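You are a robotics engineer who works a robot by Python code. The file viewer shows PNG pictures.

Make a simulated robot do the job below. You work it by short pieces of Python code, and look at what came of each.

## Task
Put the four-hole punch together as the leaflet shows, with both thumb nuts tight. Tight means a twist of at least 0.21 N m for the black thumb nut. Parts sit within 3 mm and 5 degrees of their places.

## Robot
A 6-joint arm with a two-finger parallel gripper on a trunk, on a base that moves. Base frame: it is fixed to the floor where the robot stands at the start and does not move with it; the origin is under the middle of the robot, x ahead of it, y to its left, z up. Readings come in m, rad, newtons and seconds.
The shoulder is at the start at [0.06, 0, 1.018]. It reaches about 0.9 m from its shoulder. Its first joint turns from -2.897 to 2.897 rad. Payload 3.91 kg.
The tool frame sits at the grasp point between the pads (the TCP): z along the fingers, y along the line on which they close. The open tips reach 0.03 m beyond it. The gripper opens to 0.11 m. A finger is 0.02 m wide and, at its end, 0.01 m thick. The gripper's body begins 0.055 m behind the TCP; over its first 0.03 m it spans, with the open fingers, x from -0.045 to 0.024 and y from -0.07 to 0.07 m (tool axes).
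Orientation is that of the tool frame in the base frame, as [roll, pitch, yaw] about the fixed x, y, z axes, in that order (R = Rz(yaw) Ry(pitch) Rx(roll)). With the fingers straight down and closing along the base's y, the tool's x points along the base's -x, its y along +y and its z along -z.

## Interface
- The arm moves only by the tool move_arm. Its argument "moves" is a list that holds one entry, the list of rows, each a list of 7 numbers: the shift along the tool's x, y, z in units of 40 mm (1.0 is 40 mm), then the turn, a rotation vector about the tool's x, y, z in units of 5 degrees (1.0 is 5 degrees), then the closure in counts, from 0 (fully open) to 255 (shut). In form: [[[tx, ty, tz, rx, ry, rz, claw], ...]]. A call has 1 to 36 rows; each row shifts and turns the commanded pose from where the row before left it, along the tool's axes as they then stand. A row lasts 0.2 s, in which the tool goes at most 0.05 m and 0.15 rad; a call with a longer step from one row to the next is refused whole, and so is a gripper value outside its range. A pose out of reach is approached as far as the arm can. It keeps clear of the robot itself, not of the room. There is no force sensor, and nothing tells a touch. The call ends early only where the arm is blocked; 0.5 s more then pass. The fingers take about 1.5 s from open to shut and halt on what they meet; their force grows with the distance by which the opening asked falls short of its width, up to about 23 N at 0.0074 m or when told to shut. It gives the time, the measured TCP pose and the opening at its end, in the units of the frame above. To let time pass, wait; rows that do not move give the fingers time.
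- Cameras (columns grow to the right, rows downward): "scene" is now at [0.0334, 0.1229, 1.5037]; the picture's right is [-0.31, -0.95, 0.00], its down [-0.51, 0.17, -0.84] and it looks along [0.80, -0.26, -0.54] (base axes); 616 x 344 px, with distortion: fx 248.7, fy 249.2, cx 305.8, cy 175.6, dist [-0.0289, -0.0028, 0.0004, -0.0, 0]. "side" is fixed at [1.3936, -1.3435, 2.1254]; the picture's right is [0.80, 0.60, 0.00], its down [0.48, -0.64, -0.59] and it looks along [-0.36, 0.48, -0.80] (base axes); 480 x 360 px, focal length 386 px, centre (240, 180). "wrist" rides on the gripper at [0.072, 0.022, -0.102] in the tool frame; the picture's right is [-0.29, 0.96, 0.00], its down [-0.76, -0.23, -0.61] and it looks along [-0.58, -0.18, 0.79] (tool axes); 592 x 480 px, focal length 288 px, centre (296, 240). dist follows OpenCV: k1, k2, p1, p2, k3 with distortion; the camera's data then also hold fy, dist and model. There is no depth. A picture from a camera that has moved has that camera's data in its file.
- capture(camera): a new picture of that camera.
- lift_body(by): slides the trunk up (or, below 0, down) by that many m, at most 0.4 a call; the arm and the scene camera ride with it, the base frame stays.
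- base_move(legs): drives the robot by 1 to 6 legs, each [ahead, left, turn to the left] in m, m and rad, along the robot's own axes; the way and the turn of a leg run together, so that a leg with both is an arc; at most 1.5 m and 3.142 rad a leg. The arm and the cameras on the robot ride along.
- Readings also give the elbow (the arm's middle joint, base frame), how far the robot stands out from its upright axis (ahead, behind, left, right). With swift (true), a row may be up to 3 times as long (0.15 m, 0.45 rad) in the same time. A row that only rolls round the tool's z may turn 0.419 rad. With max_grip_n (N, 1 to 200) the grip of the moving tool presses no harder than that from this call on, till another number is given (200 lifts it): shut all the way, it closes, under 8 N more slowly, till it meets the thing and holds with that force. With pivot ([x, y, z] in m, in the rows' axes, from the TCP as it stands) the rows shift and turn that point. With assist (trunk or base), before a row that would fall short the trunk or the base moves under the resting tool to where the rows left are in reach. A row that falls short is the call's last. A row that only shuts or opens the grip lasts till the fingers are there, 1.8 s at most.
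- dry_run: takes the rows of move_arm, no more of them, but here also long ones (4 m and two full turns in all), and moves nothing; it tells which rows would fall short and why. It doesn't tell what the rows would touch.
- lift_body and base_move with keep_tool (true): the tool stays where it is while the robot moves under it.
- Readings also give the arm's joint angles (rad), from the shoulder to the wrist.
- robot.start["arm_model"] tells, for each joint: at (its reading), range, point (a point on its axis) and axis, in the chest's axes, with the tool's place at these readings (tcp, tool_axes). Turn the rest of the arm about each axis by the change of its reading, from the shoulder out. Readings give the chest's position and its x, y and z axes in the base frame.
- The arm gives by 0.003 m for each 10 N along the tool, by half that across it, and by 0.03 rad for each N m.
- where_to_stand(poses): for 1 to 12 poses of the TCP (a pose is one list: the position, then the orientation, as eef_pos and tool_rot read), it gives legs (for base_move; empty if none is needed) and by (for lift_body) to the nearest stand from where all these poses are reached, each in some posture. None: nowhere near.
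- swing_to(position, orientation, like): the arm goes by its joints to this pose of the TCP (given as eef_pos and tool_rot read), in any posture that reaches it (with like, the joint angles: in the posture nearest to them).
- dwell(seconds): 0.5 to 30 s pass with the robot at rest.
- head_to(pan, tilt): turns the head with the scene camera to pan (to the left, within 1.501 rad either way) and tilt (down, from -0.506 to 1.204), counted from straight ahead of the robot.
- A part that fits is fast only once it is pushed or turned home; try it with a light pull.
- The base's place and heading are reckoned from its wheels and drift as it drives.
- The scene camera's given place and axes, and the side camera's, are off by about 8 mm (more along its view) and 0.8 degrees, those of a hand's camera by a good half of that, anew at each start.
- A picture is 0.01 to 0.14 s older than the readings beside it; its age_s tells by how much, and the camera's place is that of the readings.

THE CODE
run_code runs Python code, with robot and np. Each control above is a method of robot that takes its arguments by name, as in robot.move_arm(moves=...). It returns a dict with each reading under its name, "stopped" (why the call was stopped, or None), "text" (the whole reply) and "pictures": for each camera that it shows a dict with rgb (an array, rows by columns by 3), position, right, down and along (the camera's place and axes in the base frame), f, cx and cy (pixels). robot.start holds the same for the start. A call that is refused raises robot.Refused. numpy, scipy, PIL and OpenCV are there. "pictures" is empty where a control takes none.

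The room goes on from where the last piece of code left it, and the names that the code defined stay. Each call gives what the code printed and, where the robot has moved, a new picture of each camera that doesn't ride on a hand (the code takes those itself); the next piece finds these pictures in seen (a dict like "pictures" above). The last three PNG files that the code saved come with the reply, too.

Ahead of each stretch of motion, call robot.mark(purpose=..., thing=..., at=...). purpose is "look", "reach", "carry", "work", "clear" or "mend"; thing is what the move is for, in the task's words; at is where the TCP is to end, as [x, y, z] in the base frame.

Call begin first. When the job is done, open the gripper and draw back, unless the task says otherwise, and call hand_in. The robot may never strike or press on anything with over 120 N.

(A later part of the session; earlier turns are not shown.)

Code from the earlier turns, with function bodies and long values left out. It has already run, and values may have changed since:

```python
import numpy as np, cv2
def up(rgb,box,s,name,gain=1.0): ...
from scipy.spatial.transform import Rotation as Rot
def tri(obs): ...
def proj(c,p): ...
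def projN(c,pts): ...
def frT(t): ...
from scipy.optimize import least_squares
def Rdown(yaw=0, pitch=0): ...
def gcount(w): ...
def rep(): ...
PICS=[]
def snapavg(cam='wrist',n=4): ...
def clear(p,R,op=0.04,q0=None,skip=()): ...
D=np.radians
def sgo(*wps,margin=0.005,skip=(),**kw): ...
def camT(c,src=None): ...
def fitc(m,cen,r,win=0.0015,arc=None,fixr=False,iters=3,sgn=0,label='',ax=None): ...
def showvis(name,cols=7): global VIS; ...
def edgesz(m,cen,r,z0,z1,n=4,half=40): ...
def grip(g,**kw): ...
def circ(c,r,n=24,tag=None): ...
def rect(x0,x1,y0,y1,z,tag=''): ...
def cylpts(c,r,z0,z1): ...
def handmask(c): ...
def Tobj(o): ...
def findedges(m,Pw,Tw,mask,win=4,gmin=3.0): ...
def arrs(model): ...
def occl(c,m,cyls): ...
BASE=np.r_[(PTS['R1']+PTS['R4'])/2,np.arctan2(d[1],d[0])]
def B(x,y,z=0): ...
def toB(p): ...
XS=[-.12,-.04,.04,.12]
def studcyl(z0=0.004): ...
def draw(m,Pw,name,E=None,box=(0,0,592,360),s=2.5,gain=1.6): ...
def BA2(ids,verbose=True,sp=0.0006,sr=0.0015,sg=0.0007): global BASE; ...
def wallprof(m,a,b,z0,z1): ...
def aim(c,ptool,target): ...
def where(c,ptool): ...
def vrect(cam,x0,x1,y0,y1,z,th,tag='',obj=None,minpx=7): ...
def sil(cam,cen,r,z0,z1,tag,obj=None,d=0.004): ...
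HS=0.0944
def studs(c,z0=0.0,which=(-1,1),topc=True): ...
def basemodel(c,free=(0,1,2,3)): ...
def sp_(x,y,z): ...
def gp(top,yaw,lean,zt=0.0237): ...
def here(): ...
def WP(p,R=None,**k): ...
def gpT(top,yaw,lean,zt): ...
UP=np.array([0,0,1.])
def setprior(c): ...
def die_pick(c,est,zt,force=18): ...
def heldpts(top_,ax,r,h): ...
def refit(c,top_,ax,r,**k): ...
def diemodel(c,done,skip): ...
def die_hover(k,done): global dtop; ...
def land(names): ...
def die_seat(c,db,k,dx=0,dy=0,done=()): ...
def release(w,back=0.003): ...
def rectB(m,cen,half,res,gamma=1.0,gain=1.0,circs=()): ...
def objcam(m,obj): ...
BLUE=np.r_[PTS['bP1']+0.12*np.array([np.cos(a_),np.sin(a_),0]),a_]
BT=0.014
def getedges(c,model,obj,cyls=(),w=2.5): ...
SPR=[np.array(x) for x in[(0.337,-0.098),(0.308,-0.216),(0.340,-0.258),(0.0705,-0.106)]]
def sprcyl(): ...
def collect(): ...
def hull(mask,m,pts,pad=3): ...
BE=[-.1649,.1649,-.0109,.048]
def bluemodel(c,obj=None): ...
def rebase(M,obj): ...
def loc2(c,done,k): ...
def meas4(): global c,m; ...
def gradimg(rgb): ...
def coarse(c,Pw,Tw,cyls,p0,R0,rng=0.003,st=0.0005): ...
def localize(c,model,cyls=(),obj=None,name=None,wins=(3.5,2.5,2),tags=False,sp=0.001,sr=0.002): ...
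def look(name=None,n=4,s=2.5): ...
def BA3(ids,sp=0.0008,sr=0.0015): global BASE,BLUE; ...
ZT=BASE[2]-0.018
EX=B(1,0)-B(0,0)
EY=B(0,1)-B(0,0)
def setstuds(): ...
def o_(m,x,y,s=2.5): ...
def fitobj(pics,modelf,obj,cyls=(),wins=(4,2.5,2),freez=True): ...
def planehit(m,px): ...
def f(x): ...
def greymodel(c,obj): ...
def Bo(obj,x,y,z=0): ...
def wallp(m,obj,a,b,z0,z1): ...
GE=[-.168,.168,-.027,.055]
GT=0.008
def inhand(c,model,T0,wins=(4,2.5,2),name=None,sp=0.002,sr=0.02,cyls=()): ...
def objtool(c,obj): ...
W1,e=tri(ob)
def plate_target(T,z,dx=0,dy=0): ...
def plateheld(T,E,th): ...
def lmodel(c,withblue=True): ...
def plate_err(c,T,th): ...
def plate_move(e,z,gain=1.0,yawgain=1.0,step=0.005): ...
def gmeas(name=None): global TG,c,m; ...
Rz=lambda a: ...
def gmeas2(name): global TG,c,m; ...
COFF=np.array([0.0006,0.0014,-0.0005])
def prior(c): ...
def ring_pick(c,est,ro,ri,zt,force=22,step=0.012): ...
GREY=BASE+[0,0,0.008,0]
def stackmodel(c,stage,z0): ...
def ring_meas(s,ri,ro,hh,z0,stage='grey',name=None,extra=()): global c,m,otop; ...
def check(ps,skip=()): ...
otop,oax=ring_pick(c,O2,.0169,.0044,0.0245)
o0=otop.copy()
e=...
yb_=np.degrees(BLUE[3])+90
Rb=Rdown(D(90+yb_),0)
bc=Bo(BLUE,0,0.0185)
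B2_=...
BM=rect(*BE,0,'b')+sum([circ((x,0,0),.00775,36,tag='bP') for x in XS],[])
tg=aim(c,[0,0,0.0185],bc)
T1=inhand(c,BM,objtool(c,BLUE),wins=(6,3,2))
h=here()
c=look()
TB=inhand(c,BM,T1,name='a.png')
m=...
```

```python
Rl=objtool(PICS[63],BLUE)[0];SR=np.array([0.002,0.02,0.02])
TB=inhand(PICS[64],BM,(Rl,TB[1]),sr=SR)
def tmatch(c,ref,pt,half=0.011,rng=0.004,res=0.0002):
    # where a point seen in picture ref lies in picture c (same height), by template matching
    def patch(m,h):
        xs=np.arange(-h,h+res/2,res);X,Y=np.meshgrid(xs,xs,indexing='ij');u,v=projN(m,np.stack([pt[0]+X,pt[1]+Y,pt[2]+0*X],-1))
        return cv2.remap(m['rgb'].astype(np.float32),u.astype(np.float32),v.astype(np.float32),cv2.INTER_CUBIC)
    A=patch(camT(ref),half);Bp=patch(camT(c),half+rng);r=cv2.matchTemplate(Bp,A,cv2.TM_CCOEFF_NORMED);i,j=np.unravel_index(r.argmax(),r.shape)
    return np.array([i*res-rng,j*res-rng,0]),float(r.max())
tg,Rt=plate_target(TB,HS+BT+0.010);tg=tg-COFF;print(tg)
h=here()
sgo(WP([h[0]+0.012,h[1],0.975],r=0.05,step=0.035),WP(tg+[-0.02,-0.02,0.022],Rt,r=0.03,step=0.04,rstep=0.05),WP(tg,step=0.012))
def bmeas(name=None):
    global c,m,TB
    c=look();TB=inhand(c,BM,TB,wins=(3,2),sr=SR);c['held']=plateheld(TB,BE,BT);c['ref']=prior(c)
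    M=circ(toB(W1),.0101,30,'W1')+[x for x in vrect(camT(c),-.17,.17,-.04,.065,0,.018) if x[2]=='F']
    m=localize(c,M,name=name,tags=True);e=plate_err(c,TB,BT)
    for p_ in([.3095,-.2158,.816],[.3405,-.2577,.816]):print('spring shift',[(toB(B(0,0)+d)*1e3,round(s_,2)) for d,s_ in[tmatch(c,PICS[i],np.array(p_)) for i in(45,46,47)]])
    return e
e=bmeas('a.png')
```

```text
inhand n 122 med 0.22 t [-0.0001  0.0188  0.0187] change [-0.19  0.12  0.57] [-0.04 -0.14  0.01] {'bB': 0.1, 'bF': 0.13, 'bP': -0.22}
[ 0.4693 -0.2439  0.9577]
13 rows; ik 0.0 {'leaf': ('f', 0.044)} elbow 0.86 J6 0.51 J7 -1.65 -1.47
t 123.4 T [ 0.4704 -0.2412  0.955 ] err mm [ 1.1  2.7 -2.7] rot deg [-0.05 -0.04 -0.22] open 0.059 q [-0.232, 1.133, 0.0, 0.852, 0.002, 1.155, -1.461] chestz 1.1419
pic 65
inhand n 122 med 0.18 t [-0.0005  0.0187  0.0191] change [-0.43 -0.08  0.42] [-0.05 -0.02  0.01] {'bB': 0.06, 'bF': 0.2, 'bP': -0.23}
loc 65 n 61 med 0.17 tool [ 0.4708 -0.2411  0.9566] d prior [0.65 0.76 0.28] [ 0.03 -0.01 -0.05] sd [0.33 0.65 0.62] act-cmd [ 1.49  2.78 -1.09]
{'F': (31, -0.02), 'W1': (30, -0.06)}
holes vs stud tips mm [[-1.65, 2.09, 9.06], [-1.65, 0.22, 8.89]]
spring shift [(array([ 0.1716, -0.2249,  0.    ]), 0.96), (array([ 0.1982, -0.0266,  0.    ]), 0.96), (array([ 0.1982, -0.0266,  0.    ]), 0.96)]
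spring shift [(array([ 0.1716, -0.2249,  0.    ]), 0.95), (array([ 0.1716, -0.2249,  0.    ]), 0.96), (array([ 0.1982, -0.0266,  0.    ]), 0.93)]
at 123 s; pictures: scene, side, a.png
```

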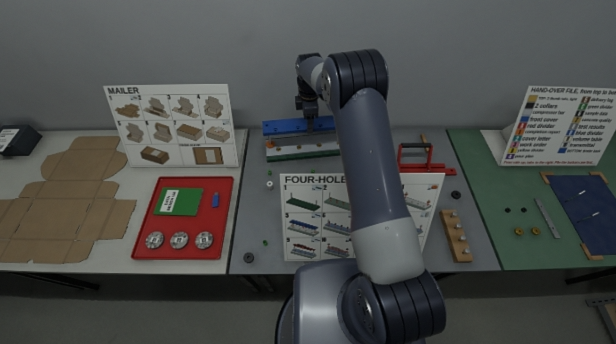

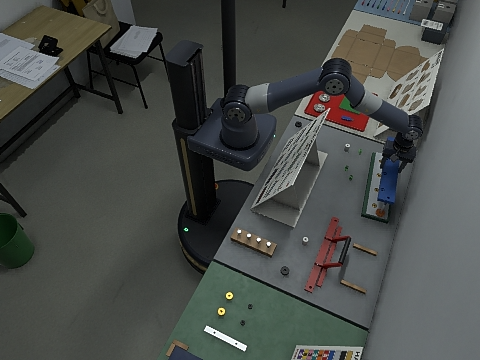

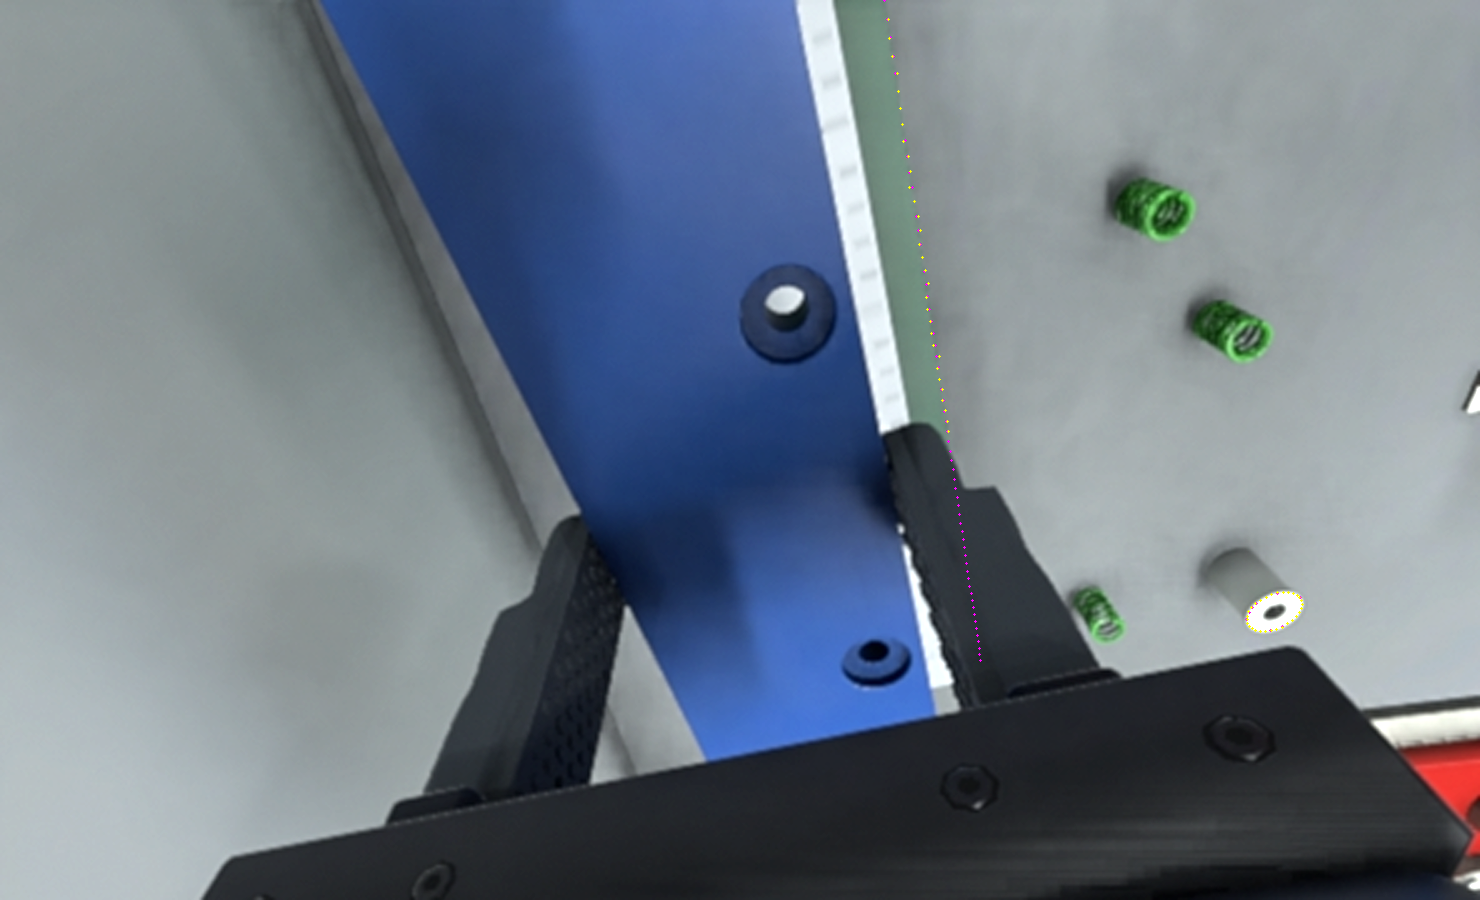

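```python
sgo(plate_move(e,0.0025));e=bmeas()
if np.linalg.norm(e[:,:2],axis=1).max()>0.001:
    sgo(plate_move(e,0.002));e=bmeas()
if np.linalg.norm(e[:,:2],axis=1).max()<0.001:
    sgo(plate_move(e,-0.006,0.5,0.5,step=0.002));e=bmeas('a.png')
```

```text
2 rows; ik 0.0 {} elbow 0.86 J6 1.14 J7 -1.48 -1.48
t 124.3 T [ 0.4704 -0.2426  0.9493] err mm [ 2.   3.1 -1.9] rot deg [-0.08  0.07 -0.12] open 0.059 q [-0.229, 1.14, 0.0, 0.857, 0.0, 1.145, -1.471] chestz 1.1419
pic 66
inhand n 122 med 0.19 t [-0.0005  0.0187  0.0191] change [ 0.01 -0.   -0.02] [-0.05  0.01  0.  ] {'bB': 0.04, 'bF': 0.19, 'bP': -0.24}
loc 66 n 47 med 0.21 tool [ 0.47   -0.2436  0.9507] d prior [0.12 0.15 0.57] [0.02 0.02 0.01] sd [0.32 0.66 0.62] act-cmd [ 1.64  2.14 -0.45]
{'F': (30, -0.03), 'W1': (17, -0.04)}
holes vs stud tips mm [[0.62, -0.41, 3.16], [0.61, 0.41, 3.1]]
spring shift [(array([-0.0266, -0.1982,  0.    ]), 0.96), (array([ 0.1982, -0.0266,  0.    ]), 0.96), (array([ 0.1982, -0.0266,  0.    ]), 0.96)]
spring shift [(array([-0.0533, -0.3964,  0.    ]), 0.95), (array([ 0.1982, -0.0266,  0.    ]), 0.96), (array([0., 0., 0.]), 0.94)]
6 rows; ik 0.0 {} elbow 0.86 J6 1.13 J7 -1.48 -1.48
t 125.6 T [ 0.4705 -0.2448  0.9409] err mm [ 2.2  0.6 -1.2] rot deg [-0.08  0.07 -0.04] open 0.059 q [-0.227, 1.154, 0.0, 0.857, 0.0, 1.129, -1.473] chestz 1.1419
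pic 67
inhand n 122 med 0.17 t [-0.0005  0.0187  0.019 ] change [ 0.02 -0.   -0.02] [-0.05  0.   -0.  ] {'bB': 0.06, 'bF': 0.18, 'bP': -0.25}
loc 67 n 40 med 0.11 tool [ 0.4706 -0.2439  0.9419] d prior [1.07 0.35 0.61] [0.04 0.   0.05] sd [0.3  0.64 0.62] act-cmd [ 2.32  1.51 -0.14]
{'F': (28, -0.03), 'W1': (12, -0.02)}
holes vs stud tips mm [[1.07, -0.04, -5.79], [1.06, 1.21, -5.59]]
spring shift [(array([-0.0266, -0.1982,  0.    ]), 0.96), (array([-0.0266, -0.1982,  0.    ]), 0.96), (array([0., 0., 0.]), 0.97)]
spring shift [(array([-0.0266, -0.1982,  0.    ]), 0.95), (array([-0.0266, -0.1982,  0.    ]), 0.95), (array([0., 0., 0.]), 0.94)]
at 126 s; pictures: scene, side, a.png
```

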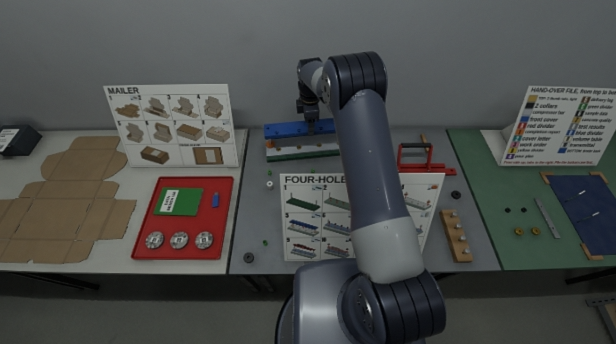

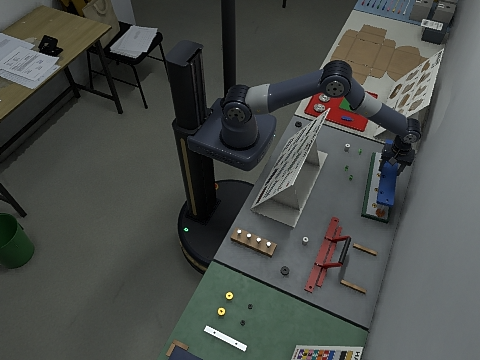

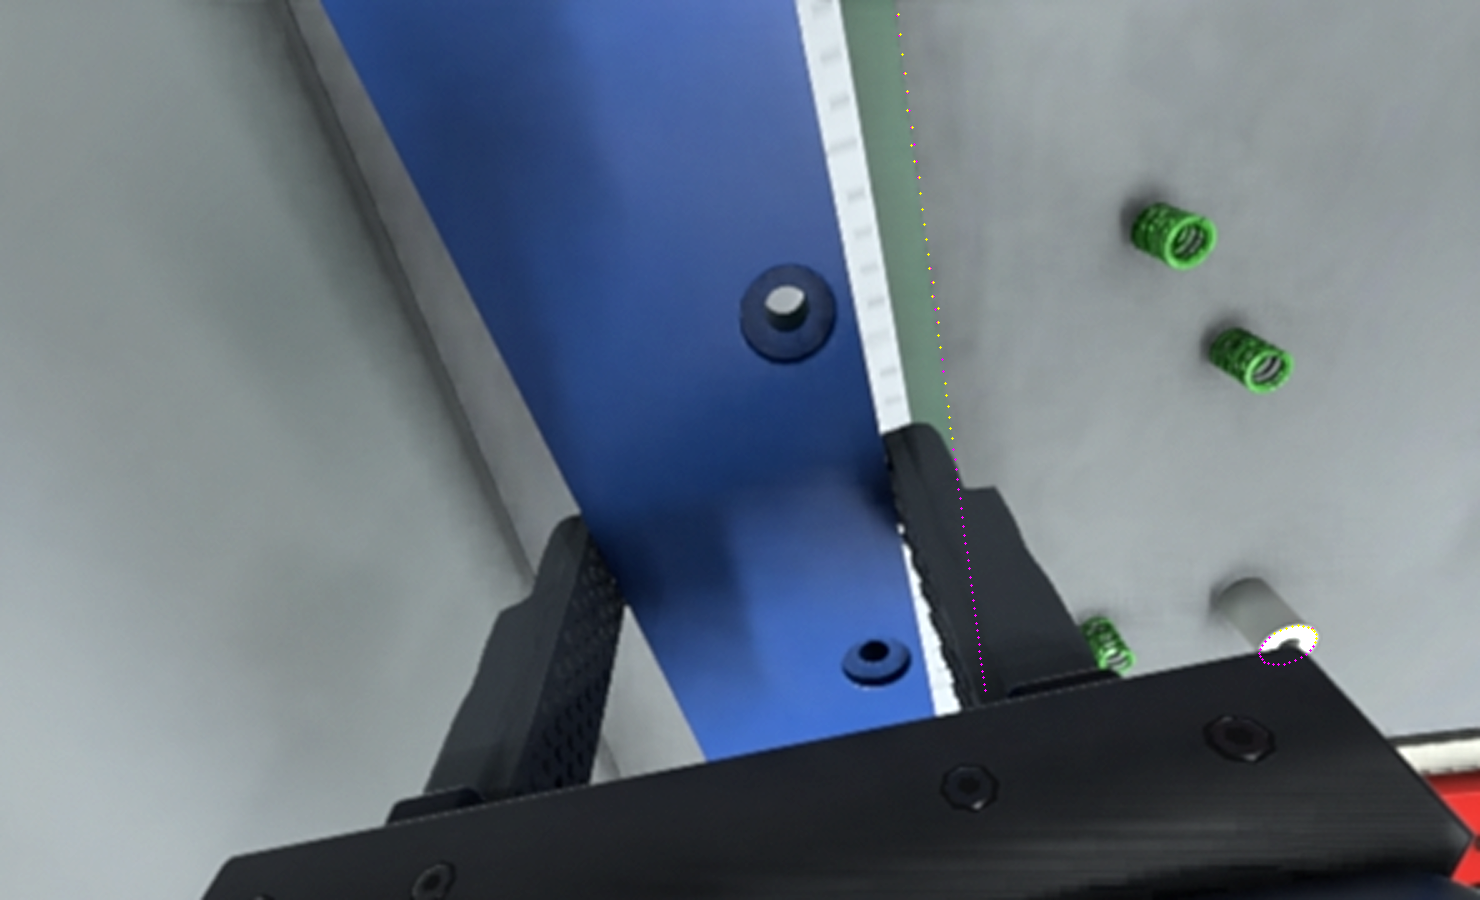

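```python
dz=e[:,2].mean()+HS-0.0152
sgo(WP(here()-0.02*UP-0.0002*EX,step=0.006,r=0.005),WP(here()-(dz-0.008)*UP-0.0002*EX,step=0.014,r=0.003),WP(here()-(dz+0.001)*UP-0.0002*EX,step=0.004))
c=look();TB=inhand(c,BM,TB,wins=(3,2),sr=SR);c['held']=plateheld(TB,BE,BT);c['ref']=prior(c);m=camT(c)
M=[x for x in vrect(m,-.17,.17,-.04,.065,0,.018) if x[2] in 'FB']+rebase([x for x in vrect(m,*GE,0,GT,'g',obj=GREY,minpx=5) if x[2]=='gF'],GREY)
m=localize(c,M,name='a.png',tags=True);e=plate_err(c,TB,BT);print(e[:,2]+HS)
```

```text
10 rows; ik 0.0 {} elbow 0.84 J6 1.02 J7 -1.48 -1.48
t 127.9 T [ 0.4684 -0.2438  0.8659] err mm [ 0.2  1.4 -1.7] rot deg [-0.08  0.07 -0.04] open 0.059 q [-0.227, 1.285, 0.0, 0.838, 0.0, 1.019, -1.473] chestz 1.1419
pic 68
inhand n 80 med 0.34 t [-0.0001  0.019   0.0162] change [ 0.41  0.3  -2.83] [ 0.01  3.88 -0.09] {'bB': -0.11, 'bF': -0.08, 'bP': 0.04}
loc 68 n 72 med 0.17 tool [ 0.4693 -0.2439  0.8657] d prior [ 0.28  0.04 -0.68] [ 0.02 -0.07 -0.05] sd [0.19 0.99 0.16] act-cmd [ 0.99  1.3  -1.83]
{'B': (32, 0.02), 'F': (21, -0.35), 'gF': (19, 0.79)}
holes vs stud tips mm [[2.57, -1.68, -89.26], [1.87, -0.43, -68.81]]
[0.0051 0.0256]
at 128 s; pictures: scene, side, a.png
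```

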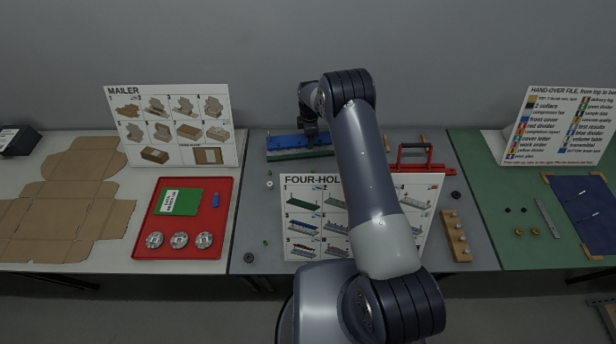

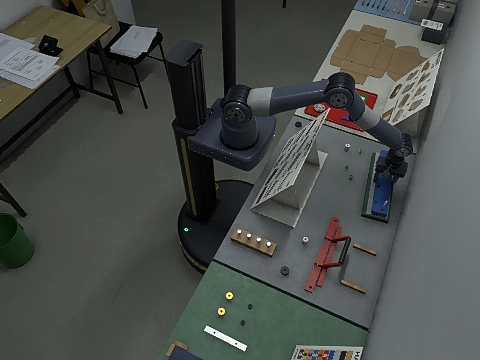

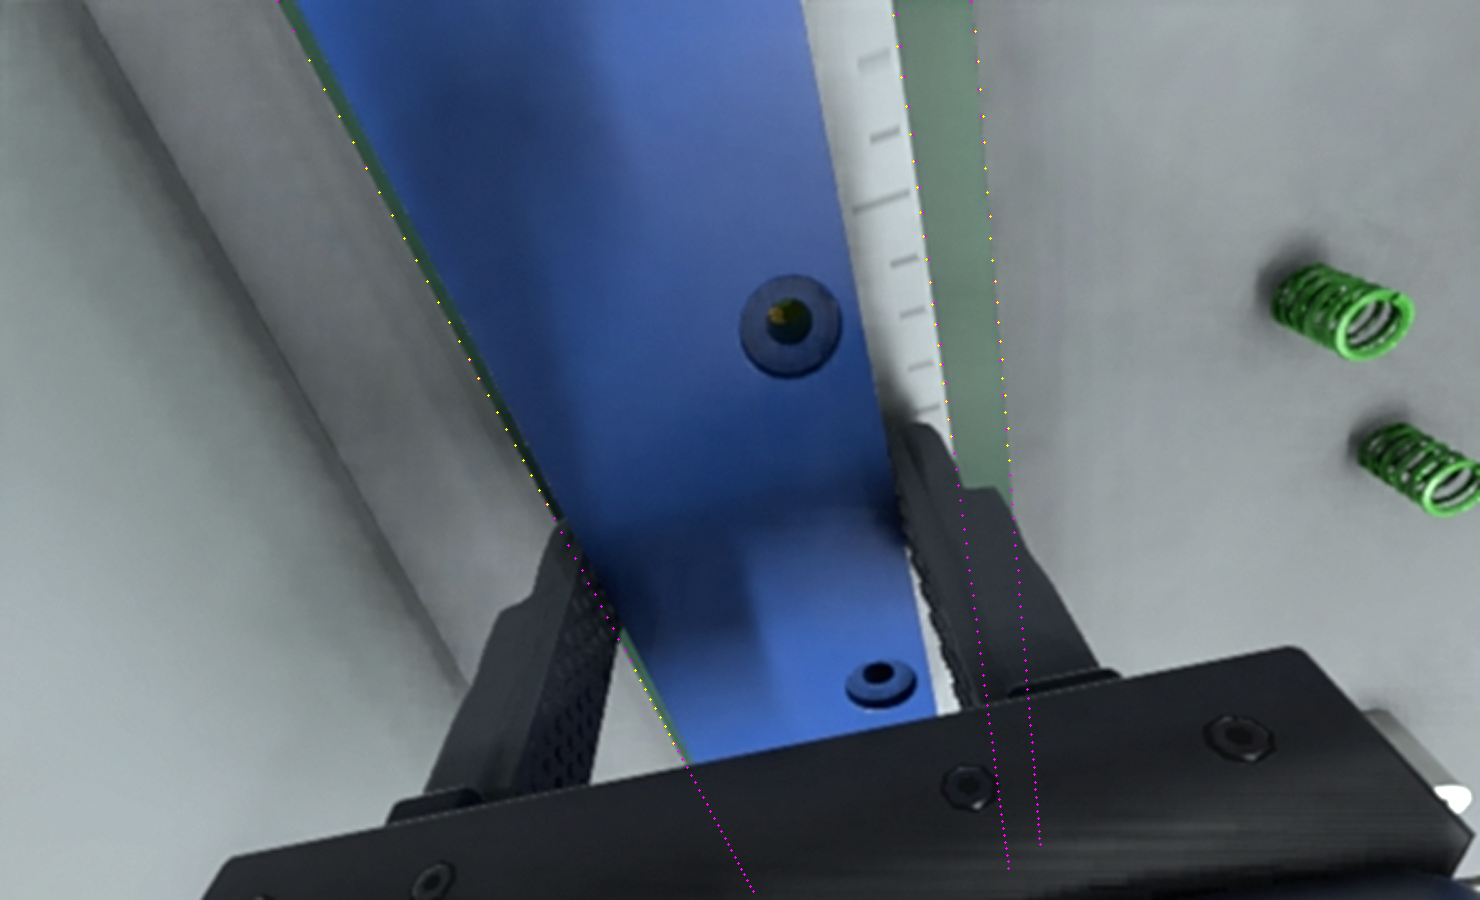

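```python
c=PICS[68];best=None
TB0=inhand(PICS[67],BM,(Rl,np.array([-0.0005,0.0187,0.019])),sr=SR)
for dz_,dx_,pt in[(-.005,0,0),(-.005,-.001,1),(-.004,-.001,2),(-.006,0,-1)]:
    T=inhand(c,BM,(Rot.from_euler('y',D(pt)).as_matrix()@TB0[0],TB0[1]+[dx_,0,dz_]),wins=(5,3,2,2),sr=np.array([.004,.05,.02]),sp=0.005,name='a.png');e=plate_err(c,T,BT);print(e[:,2]+HS)
cs=snapavg('side',8);up(cs['rgb'],(345,125,420,235),10,'b.png',1.5)
ch2=snapavg('scene',8);up(ch2['rgb'],(255,115,365,175),12,'c.png',2)
```

```text
inhand n 122 med 0.18 t [-0.0005  0.0187  0.0191] change [-0.04  0.    0.12] [-0.05 -0.18  0.01] {'bB': 0.06, 'bF': 0.17, 'bP': -0.23}
inhand n 118 med 0.21 t [0.0001 0.0187 0.0112] change [ 0.66  0.02 -2.96] [-0.18  0.06  0.14] {'bB': 0.07, 'bF': 0.08, 'bP': -0.19}
holes vs stud tips mm [[1.58, -0.81, -74.18], [1.58, -0.77, -73.88]]
[0.0202 0.0205]
inhand n 118 med 0.22 t [0.0001 0.0187 0.0112] change [ 1.66  0.02 -2.96] [-0.18 -0.94  0.15] {'bB': 0.07, 'bF': 0.08, 'bP': -0.19}
holes vs stud tips mm [[1.58, -0.81, -74.19], [1.58, -0.78, -73.87]]
[0.0202 0.0205]
inhand n 118 med 0.22 t [0.0001 0.0187 0.0112] change [ 1.66  0.02 -3.96] [-0.18 -1.94  0.15] {'bB': 0.06, 'bF': 0.08, 'bP': -0.19}
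holes vs stud tips mm [[1.58, -0.81, -74.18], [1.58, -0.78, -73.88]]
[0.0202 0.0205]
inhand n 118 med 0.22 t [0.0001 0.0187 0.0112] change [ 0.66  0.02 -1.95] [-0.18  1.06  0.14] {'bB': 0.05, 'bF': 0.08, 'bP': -0.18}
holes vs stud tips mm [[1.58, -0.81, -74.17], [1.58, -0.77, -73.89]]
[0.0202 0.0205]
pic 69
pic 70
at 128 s; pictures: a.png, b.png, c.png
```

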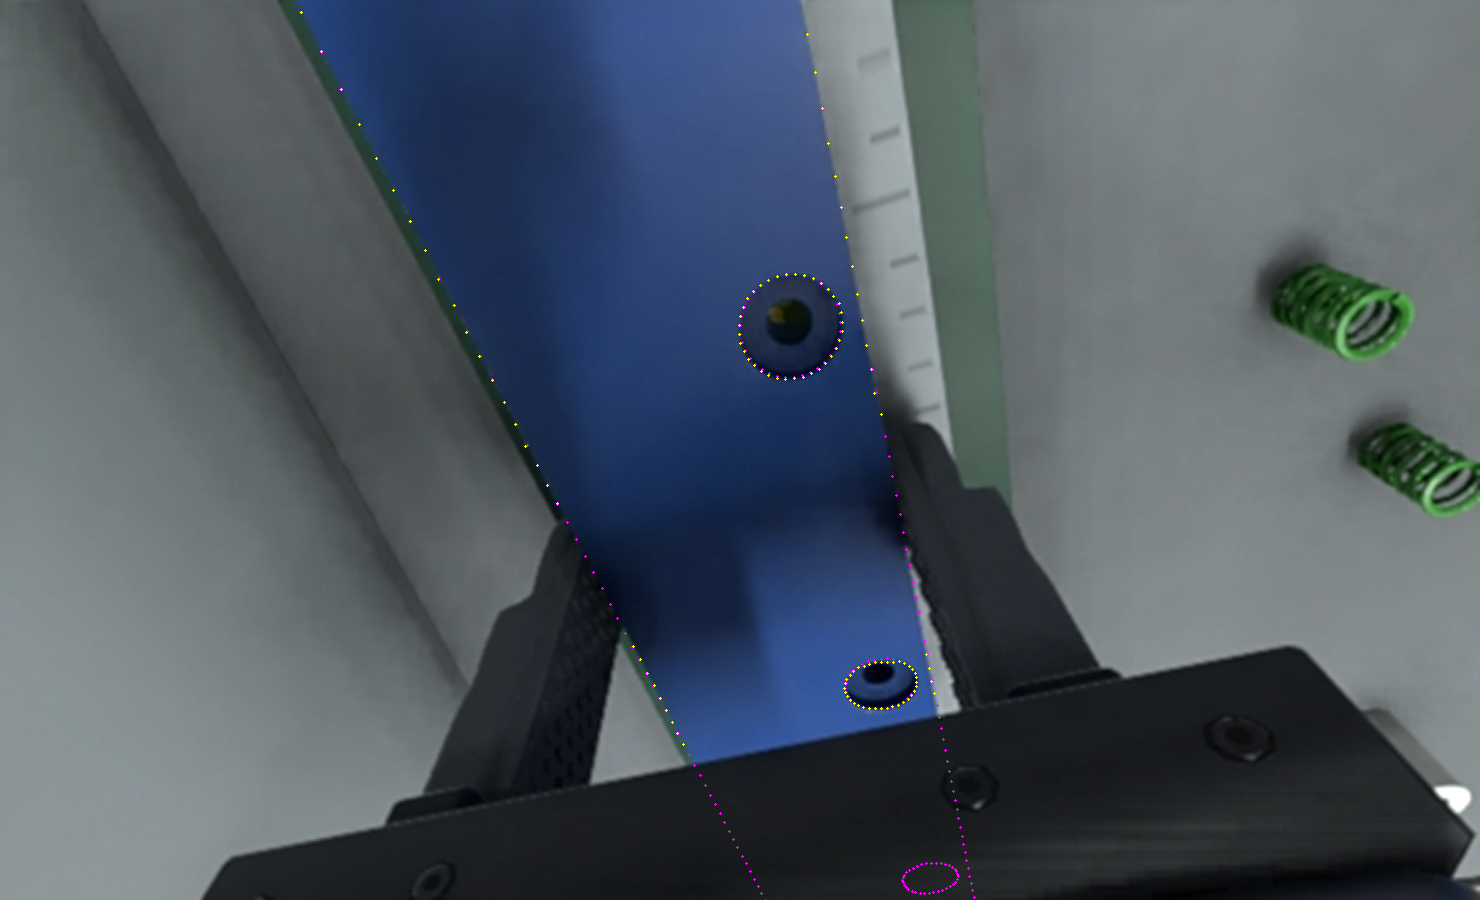

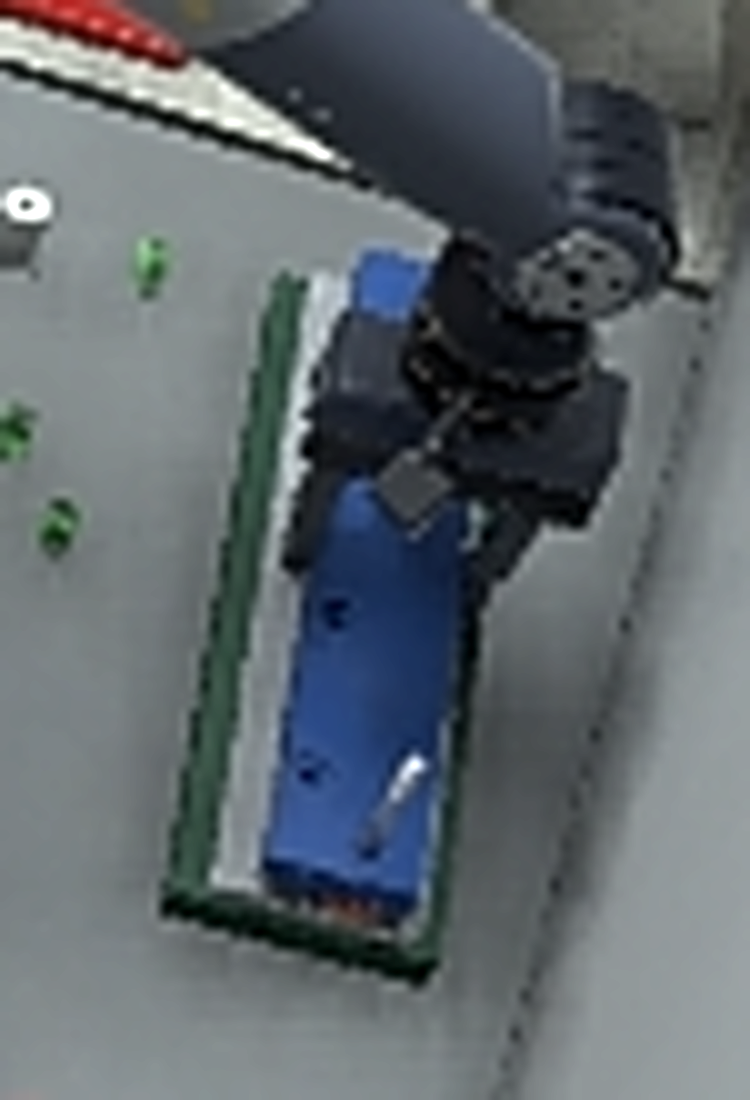

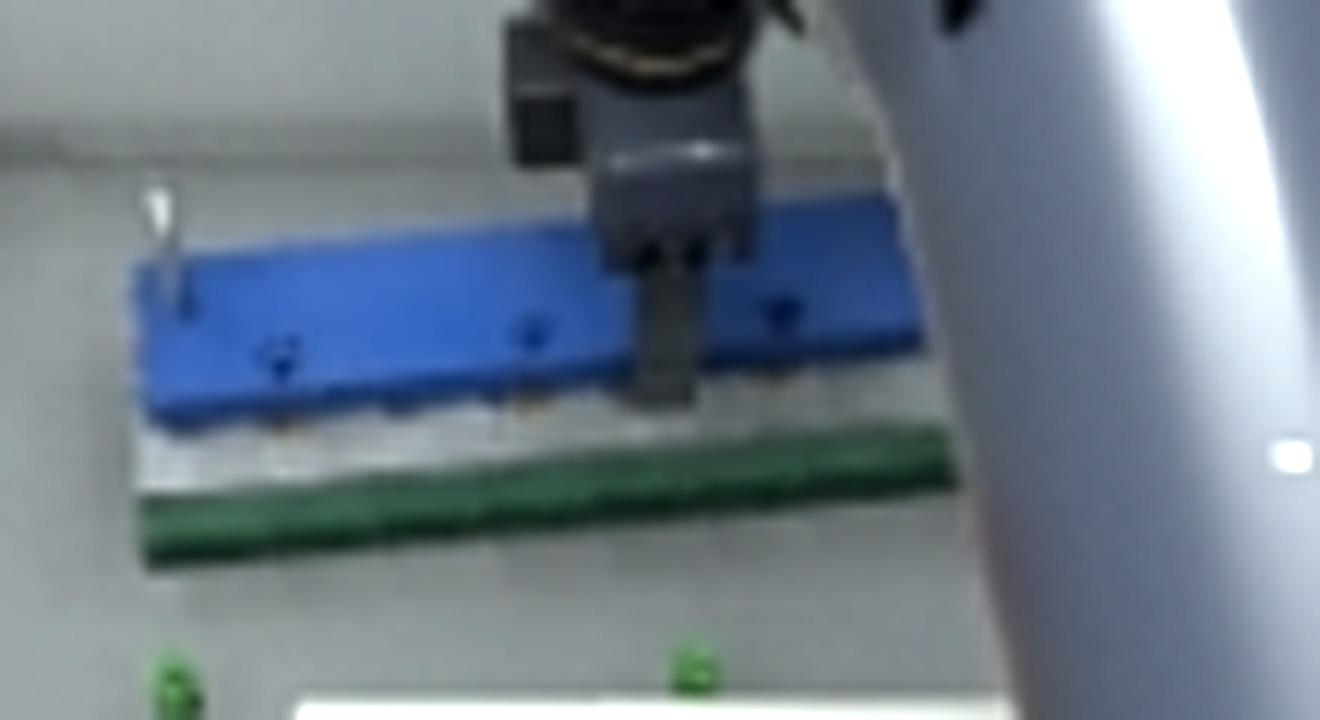

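```python
TB=T
sgo(WP(here()-0.0055*UP-0.0005*EX+0.0004*EY,step=0.002))
c=look();TB=inhand(c,BM,TB,wins=(4,3,2),sr=SR);c['held']=plateheld(TB,BE,0.002);c['ref']=prior(c);m=camT(c)
M=[x for x in vrect(m,-.17,.17,-.04,.065,0,.018) if x[2] in 'FB']
m=localize(c,M,name='a.png',tags=True);e=plate_err(c,TB,BT);print(e[:,2]+HS)
```

```text
4 rows; ik 0.0 {} elbow 0.83 J6 1.01 J7 -1.48 -1.48
t 128.9 T [ 0.4696 -0.2442  0.8636] err mm [1.  0.4 1.5] rot deg [-0.02 -0.1  -0.1 ] open 0.059 q [-0.229, 1.293, 0.0, 0.827, 0.0, 1.018, -1.471] chestz 1.1421
pic 71
inhand n 115 med 0.21 t [0.0001 0.0187 0.0111] change [ 0.02 -0.   -0.04] [-0.05  0.06  0.  ] {'bB': 0.09, 'bF': 0.07, 'bP': -0.19}
loc 71 n 34 med 0.12 tool [ 0.4705 -0.2435  0.8633] d prior [0.65 0.09 0.65] [-0.   -0.01 -0.01] sd [0.2  0.99 0.21] act-cmd [1.87 1.12 1.23]
{'B': (12, 0.01), 'F': (22, -0.03)}
holes vs stud tips mm [[1.41, 0.51, -76.7], [1.41, 0.49, -76.16]]
[0.0177 0.0182]
at 129 s; pictures: scene, side, a.png
```

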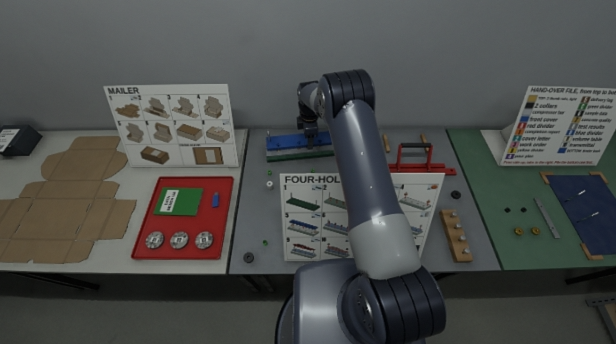

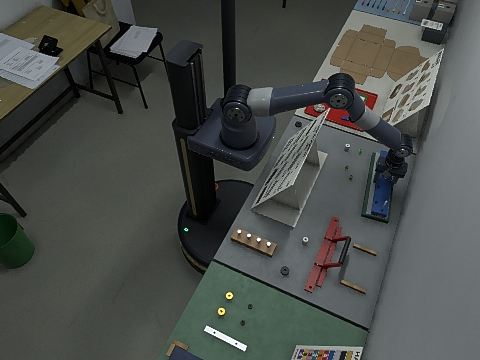

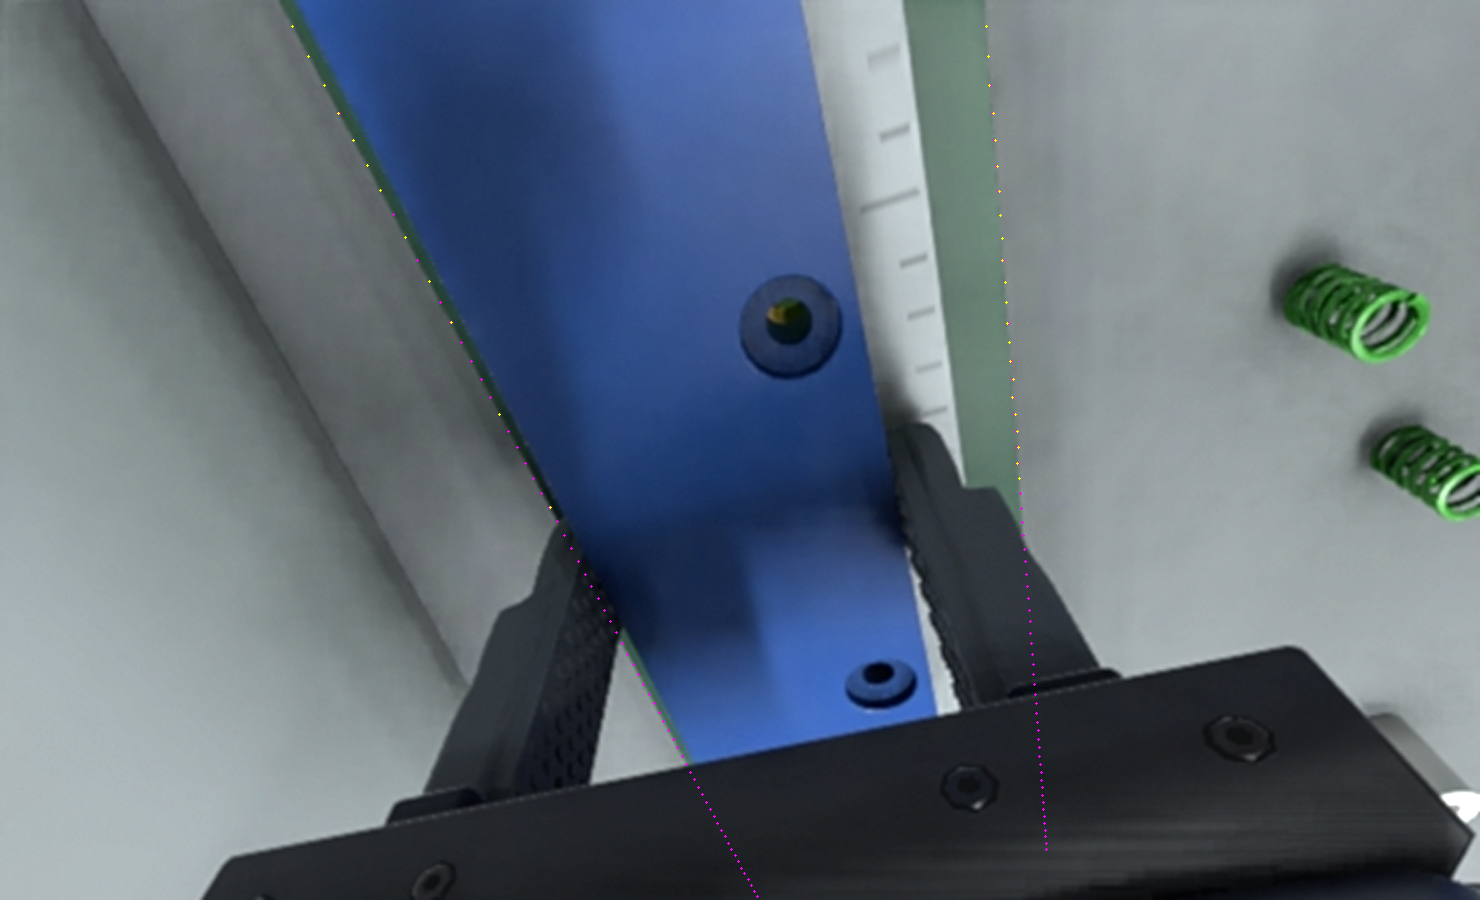

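```python
robot.mark(purpose='clear',thing='blue plate',at=list(frT(here()+0.002*UP)))
release(0.072,0.002);rep()
c=look();TB=inhand(c,BM,TB,wins=(5,3,2),sr=SR);c['held']=plateheld(TB,BE,0.002);c['ref']=prior(c);m=camT(c)
M=[x for x in vrect(m,-.17,.17,-.04,.065,0,.018) if x[2] in 'FB']
m=localize(c,M,name='a.png',tags=True);e=plate_err(c,TB,BT);print(e[:,2]+HS)
print('blue side seen from pic 21',wallp(camT(PICS[21]),BLUE,(-.11,.048),(-.04,.048),-.02,.004),wallp(camT(PICS[45]),BLUE,(-.16,.048),(-.14,.048),-.02,.004))
m62=camT(PICS[62]);f_=fitc(m62,B(.15,.025,.0152),.0169,win=.003);print(toB(f_[0]),f_[1],edgesz(m62,f_[0],.017,BASE[2]+.003,BASE[2]+.02));VIS=[]
up(PICS[64]['rgb'],(0,250,170,380),8,'b.png',1.5)
```

```text
t 129.6 T [ 0.4687 -0.2429  0.863 ] err mm [ 0.1  1.7 -1.1] rot deg [-0.02 -0.1  -0.1 ] open 0.072 q [-0.229, 1.292, 0.0, 0.836, 0.0, 1.012, -1.471] chestz 1.142
pic 72
inhand n 128 med 0.25 t [0.0003 0.0176 0.0101] change [ 0.17 -1.08 -1.02] [-0.01 -0.11  0.11] {'bB': -0.05, 'bF': 0.08, 'bP': -0.27}
loc 72 n 19 med 0.17 tool [ 0.4697 -0.2435  0.8633] d prior [ 0.23  0.03 -0.06] [-0.   -0.   -0.02] sd [0.31 0.99 0.97] act-cmd [ 1.03  1.14 -0.74]
{'F': (19, -0.03)}
holes vs stud tips mm [[1.49, 1.04, -75.53], [1.49, 0.45, -75.23]]
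[0.0189 0.0192]
blue side seen from pic 21 [(0.0, 3.91), (-0.0153, 2.61), (-0.0186, 2.66)] [(0.0, 4.94), (-0.0156, 1.26), (-0.0195, 1.84)]
[0.1492 0.0264 0.0152] 0.01707157561873282 [(0.8396, 0.15), (0.8352, 5.73), (0.8279, 9.16), (0.8246, 0.65)]
at 130 s; pictures: scene, side, a.png, b.png
```

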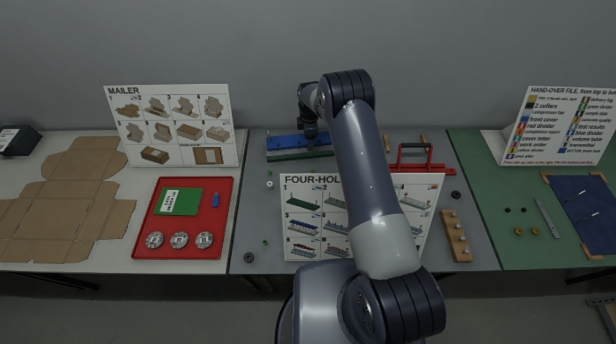

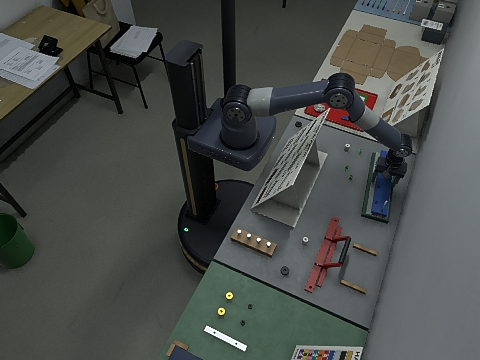

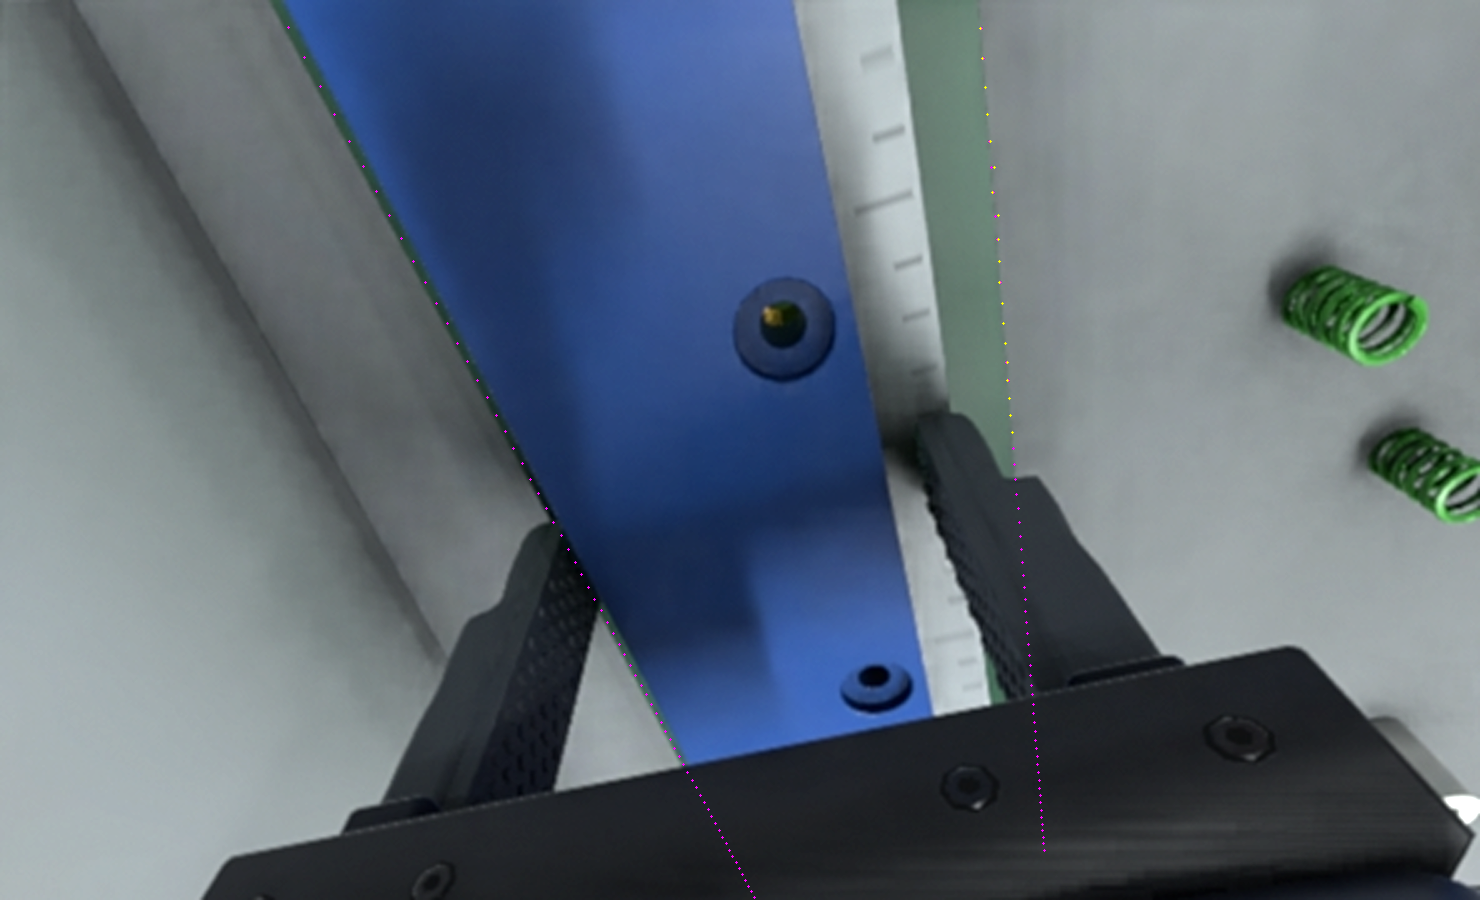

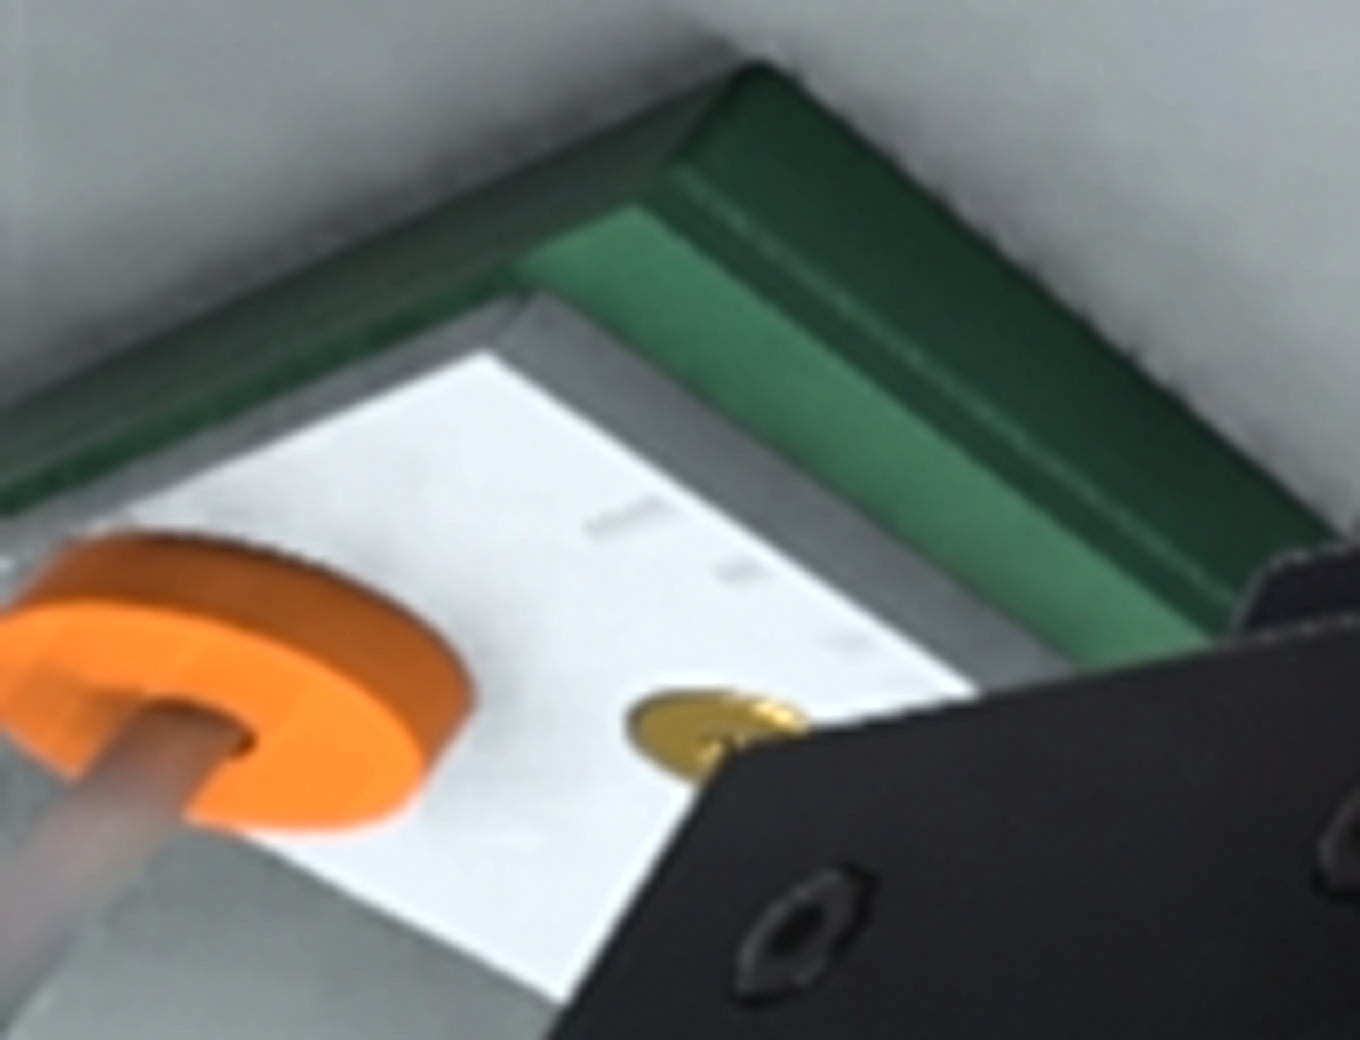

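```python
ZT=0.8007;BT=0.0155
def green(m):
    f=m['rgb'].astype(float);g=(f[...,1]-0.5*(f[...,0]+f[...,2]))/(f.sum(2)/3+25);g=np.clip(g*400,0,255).astype(np.uint8)
    return dict(m,rgb=np.dstack([g]*3))
def hullpts(m,cen,h,r,thr=70,extra=None):
    g=green(m)['rgb'][...,0];mask=np.zeros(g.shape,np.uint8);hull(mask,m,cylpts(cen,r+.004,ZT-.003,ZT+h+.004),0)
    big=cv2.resize(g,None,fx=4,fy=4,interpolation=cv2.INTER_CUBIC);mk=cv2.resize(mask,None,fx=4,fy=4,interpolation=cv2.INTER_NEAREST)
    b=((big>thr)&(mk>0)).astype(np.uint8);n,lab,st,_=cv2.connectedComponentsWithStats(b);k=1+st[1:,4].argmax()
    yx=np.argwhere(lab==k);return (yx[:,::-1]+.5)/4-.5
ANG=np.arange(48)*np.pi/24;DIRS=np.c_[np.cos(ANG),np.sin(ANG)]
def support(m,x,y,z0,z1,r):
    a=np.arange(72)*np.pi/36;pts=np.array([[x+r*np.cos(t),y+r*np.sin(t),z] for t in a for z in(z0,z1)]);return (np.array(projN(m,pts)).T@DIRS.T).max(0)
def springfit(ms,cen,h=0.022,r=0.0068,fixshape=False):
    sup=[(hullpts(m,cen,h,r)@DIRS.T).max(0) for m in ms]
    def f(x):
        hh,rr=(h,r) if fixshape else x[2:4]
        return np.concatenate([support(m,x[0],x[1],ZT+0.0007,ZT+hh-0.0007,rr)-s for m,s in zip(ms,sup)])
    s=least_squares(f,[cen[0],cen[1],h,r],x_scale=1e-3,loss='soft_l1',f_scale=0.4);return s.x,np.median(np.abs(s.fun))
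print(springfit([camT(PICS[i]) for i in(21,27,45,46,65,17)],(0.3405,-0.2577)))
print(springfit([camT(PICS[i]) for i in(27,45,46,65,17)],(0.3095,-0.2158)))
localize(PICS[10],basemodel(PICS[10],(1,2,3)))
print(springfit([camT(PICS[i]) for i in(4,10,65)],(0.337,-0.098)))
setprior(PICS[15]);print(springfit([camT(PICS[i]) for i in(7,15)],(0.0705,-0.106)))
up(PICS[72]['rgb'],(500,90,592,220),9,'a.png',1.5)
```

```text
(array([ 0.3418, -0.258 ,  0.0249,  0.0067]), np.float64(0.2530632499305483))
(array([ 0.3096, -0.2159,  0.0242,  0.0068]), np.float64(0.2017578347978315))
loc 10 n 118 med 0.15 tool [ 0.4351 -0.1269  0.8695] d prior [-0.37 -1.04  0.37] [-0.   -0.01 -0.01] sd [0.13 0.05 0.17] act-cmd [ 0.23  0.06 -0.48]
(array([ 0.3371, -0.0969,  0.0247,  0.0064]), np.float64(0.17893425943648822))
(array([ 0.0733, -0.1036,  0.0241,  0.0065]), np.float64(0.47962669962200266))
at 130 s; pictures: a.png
```

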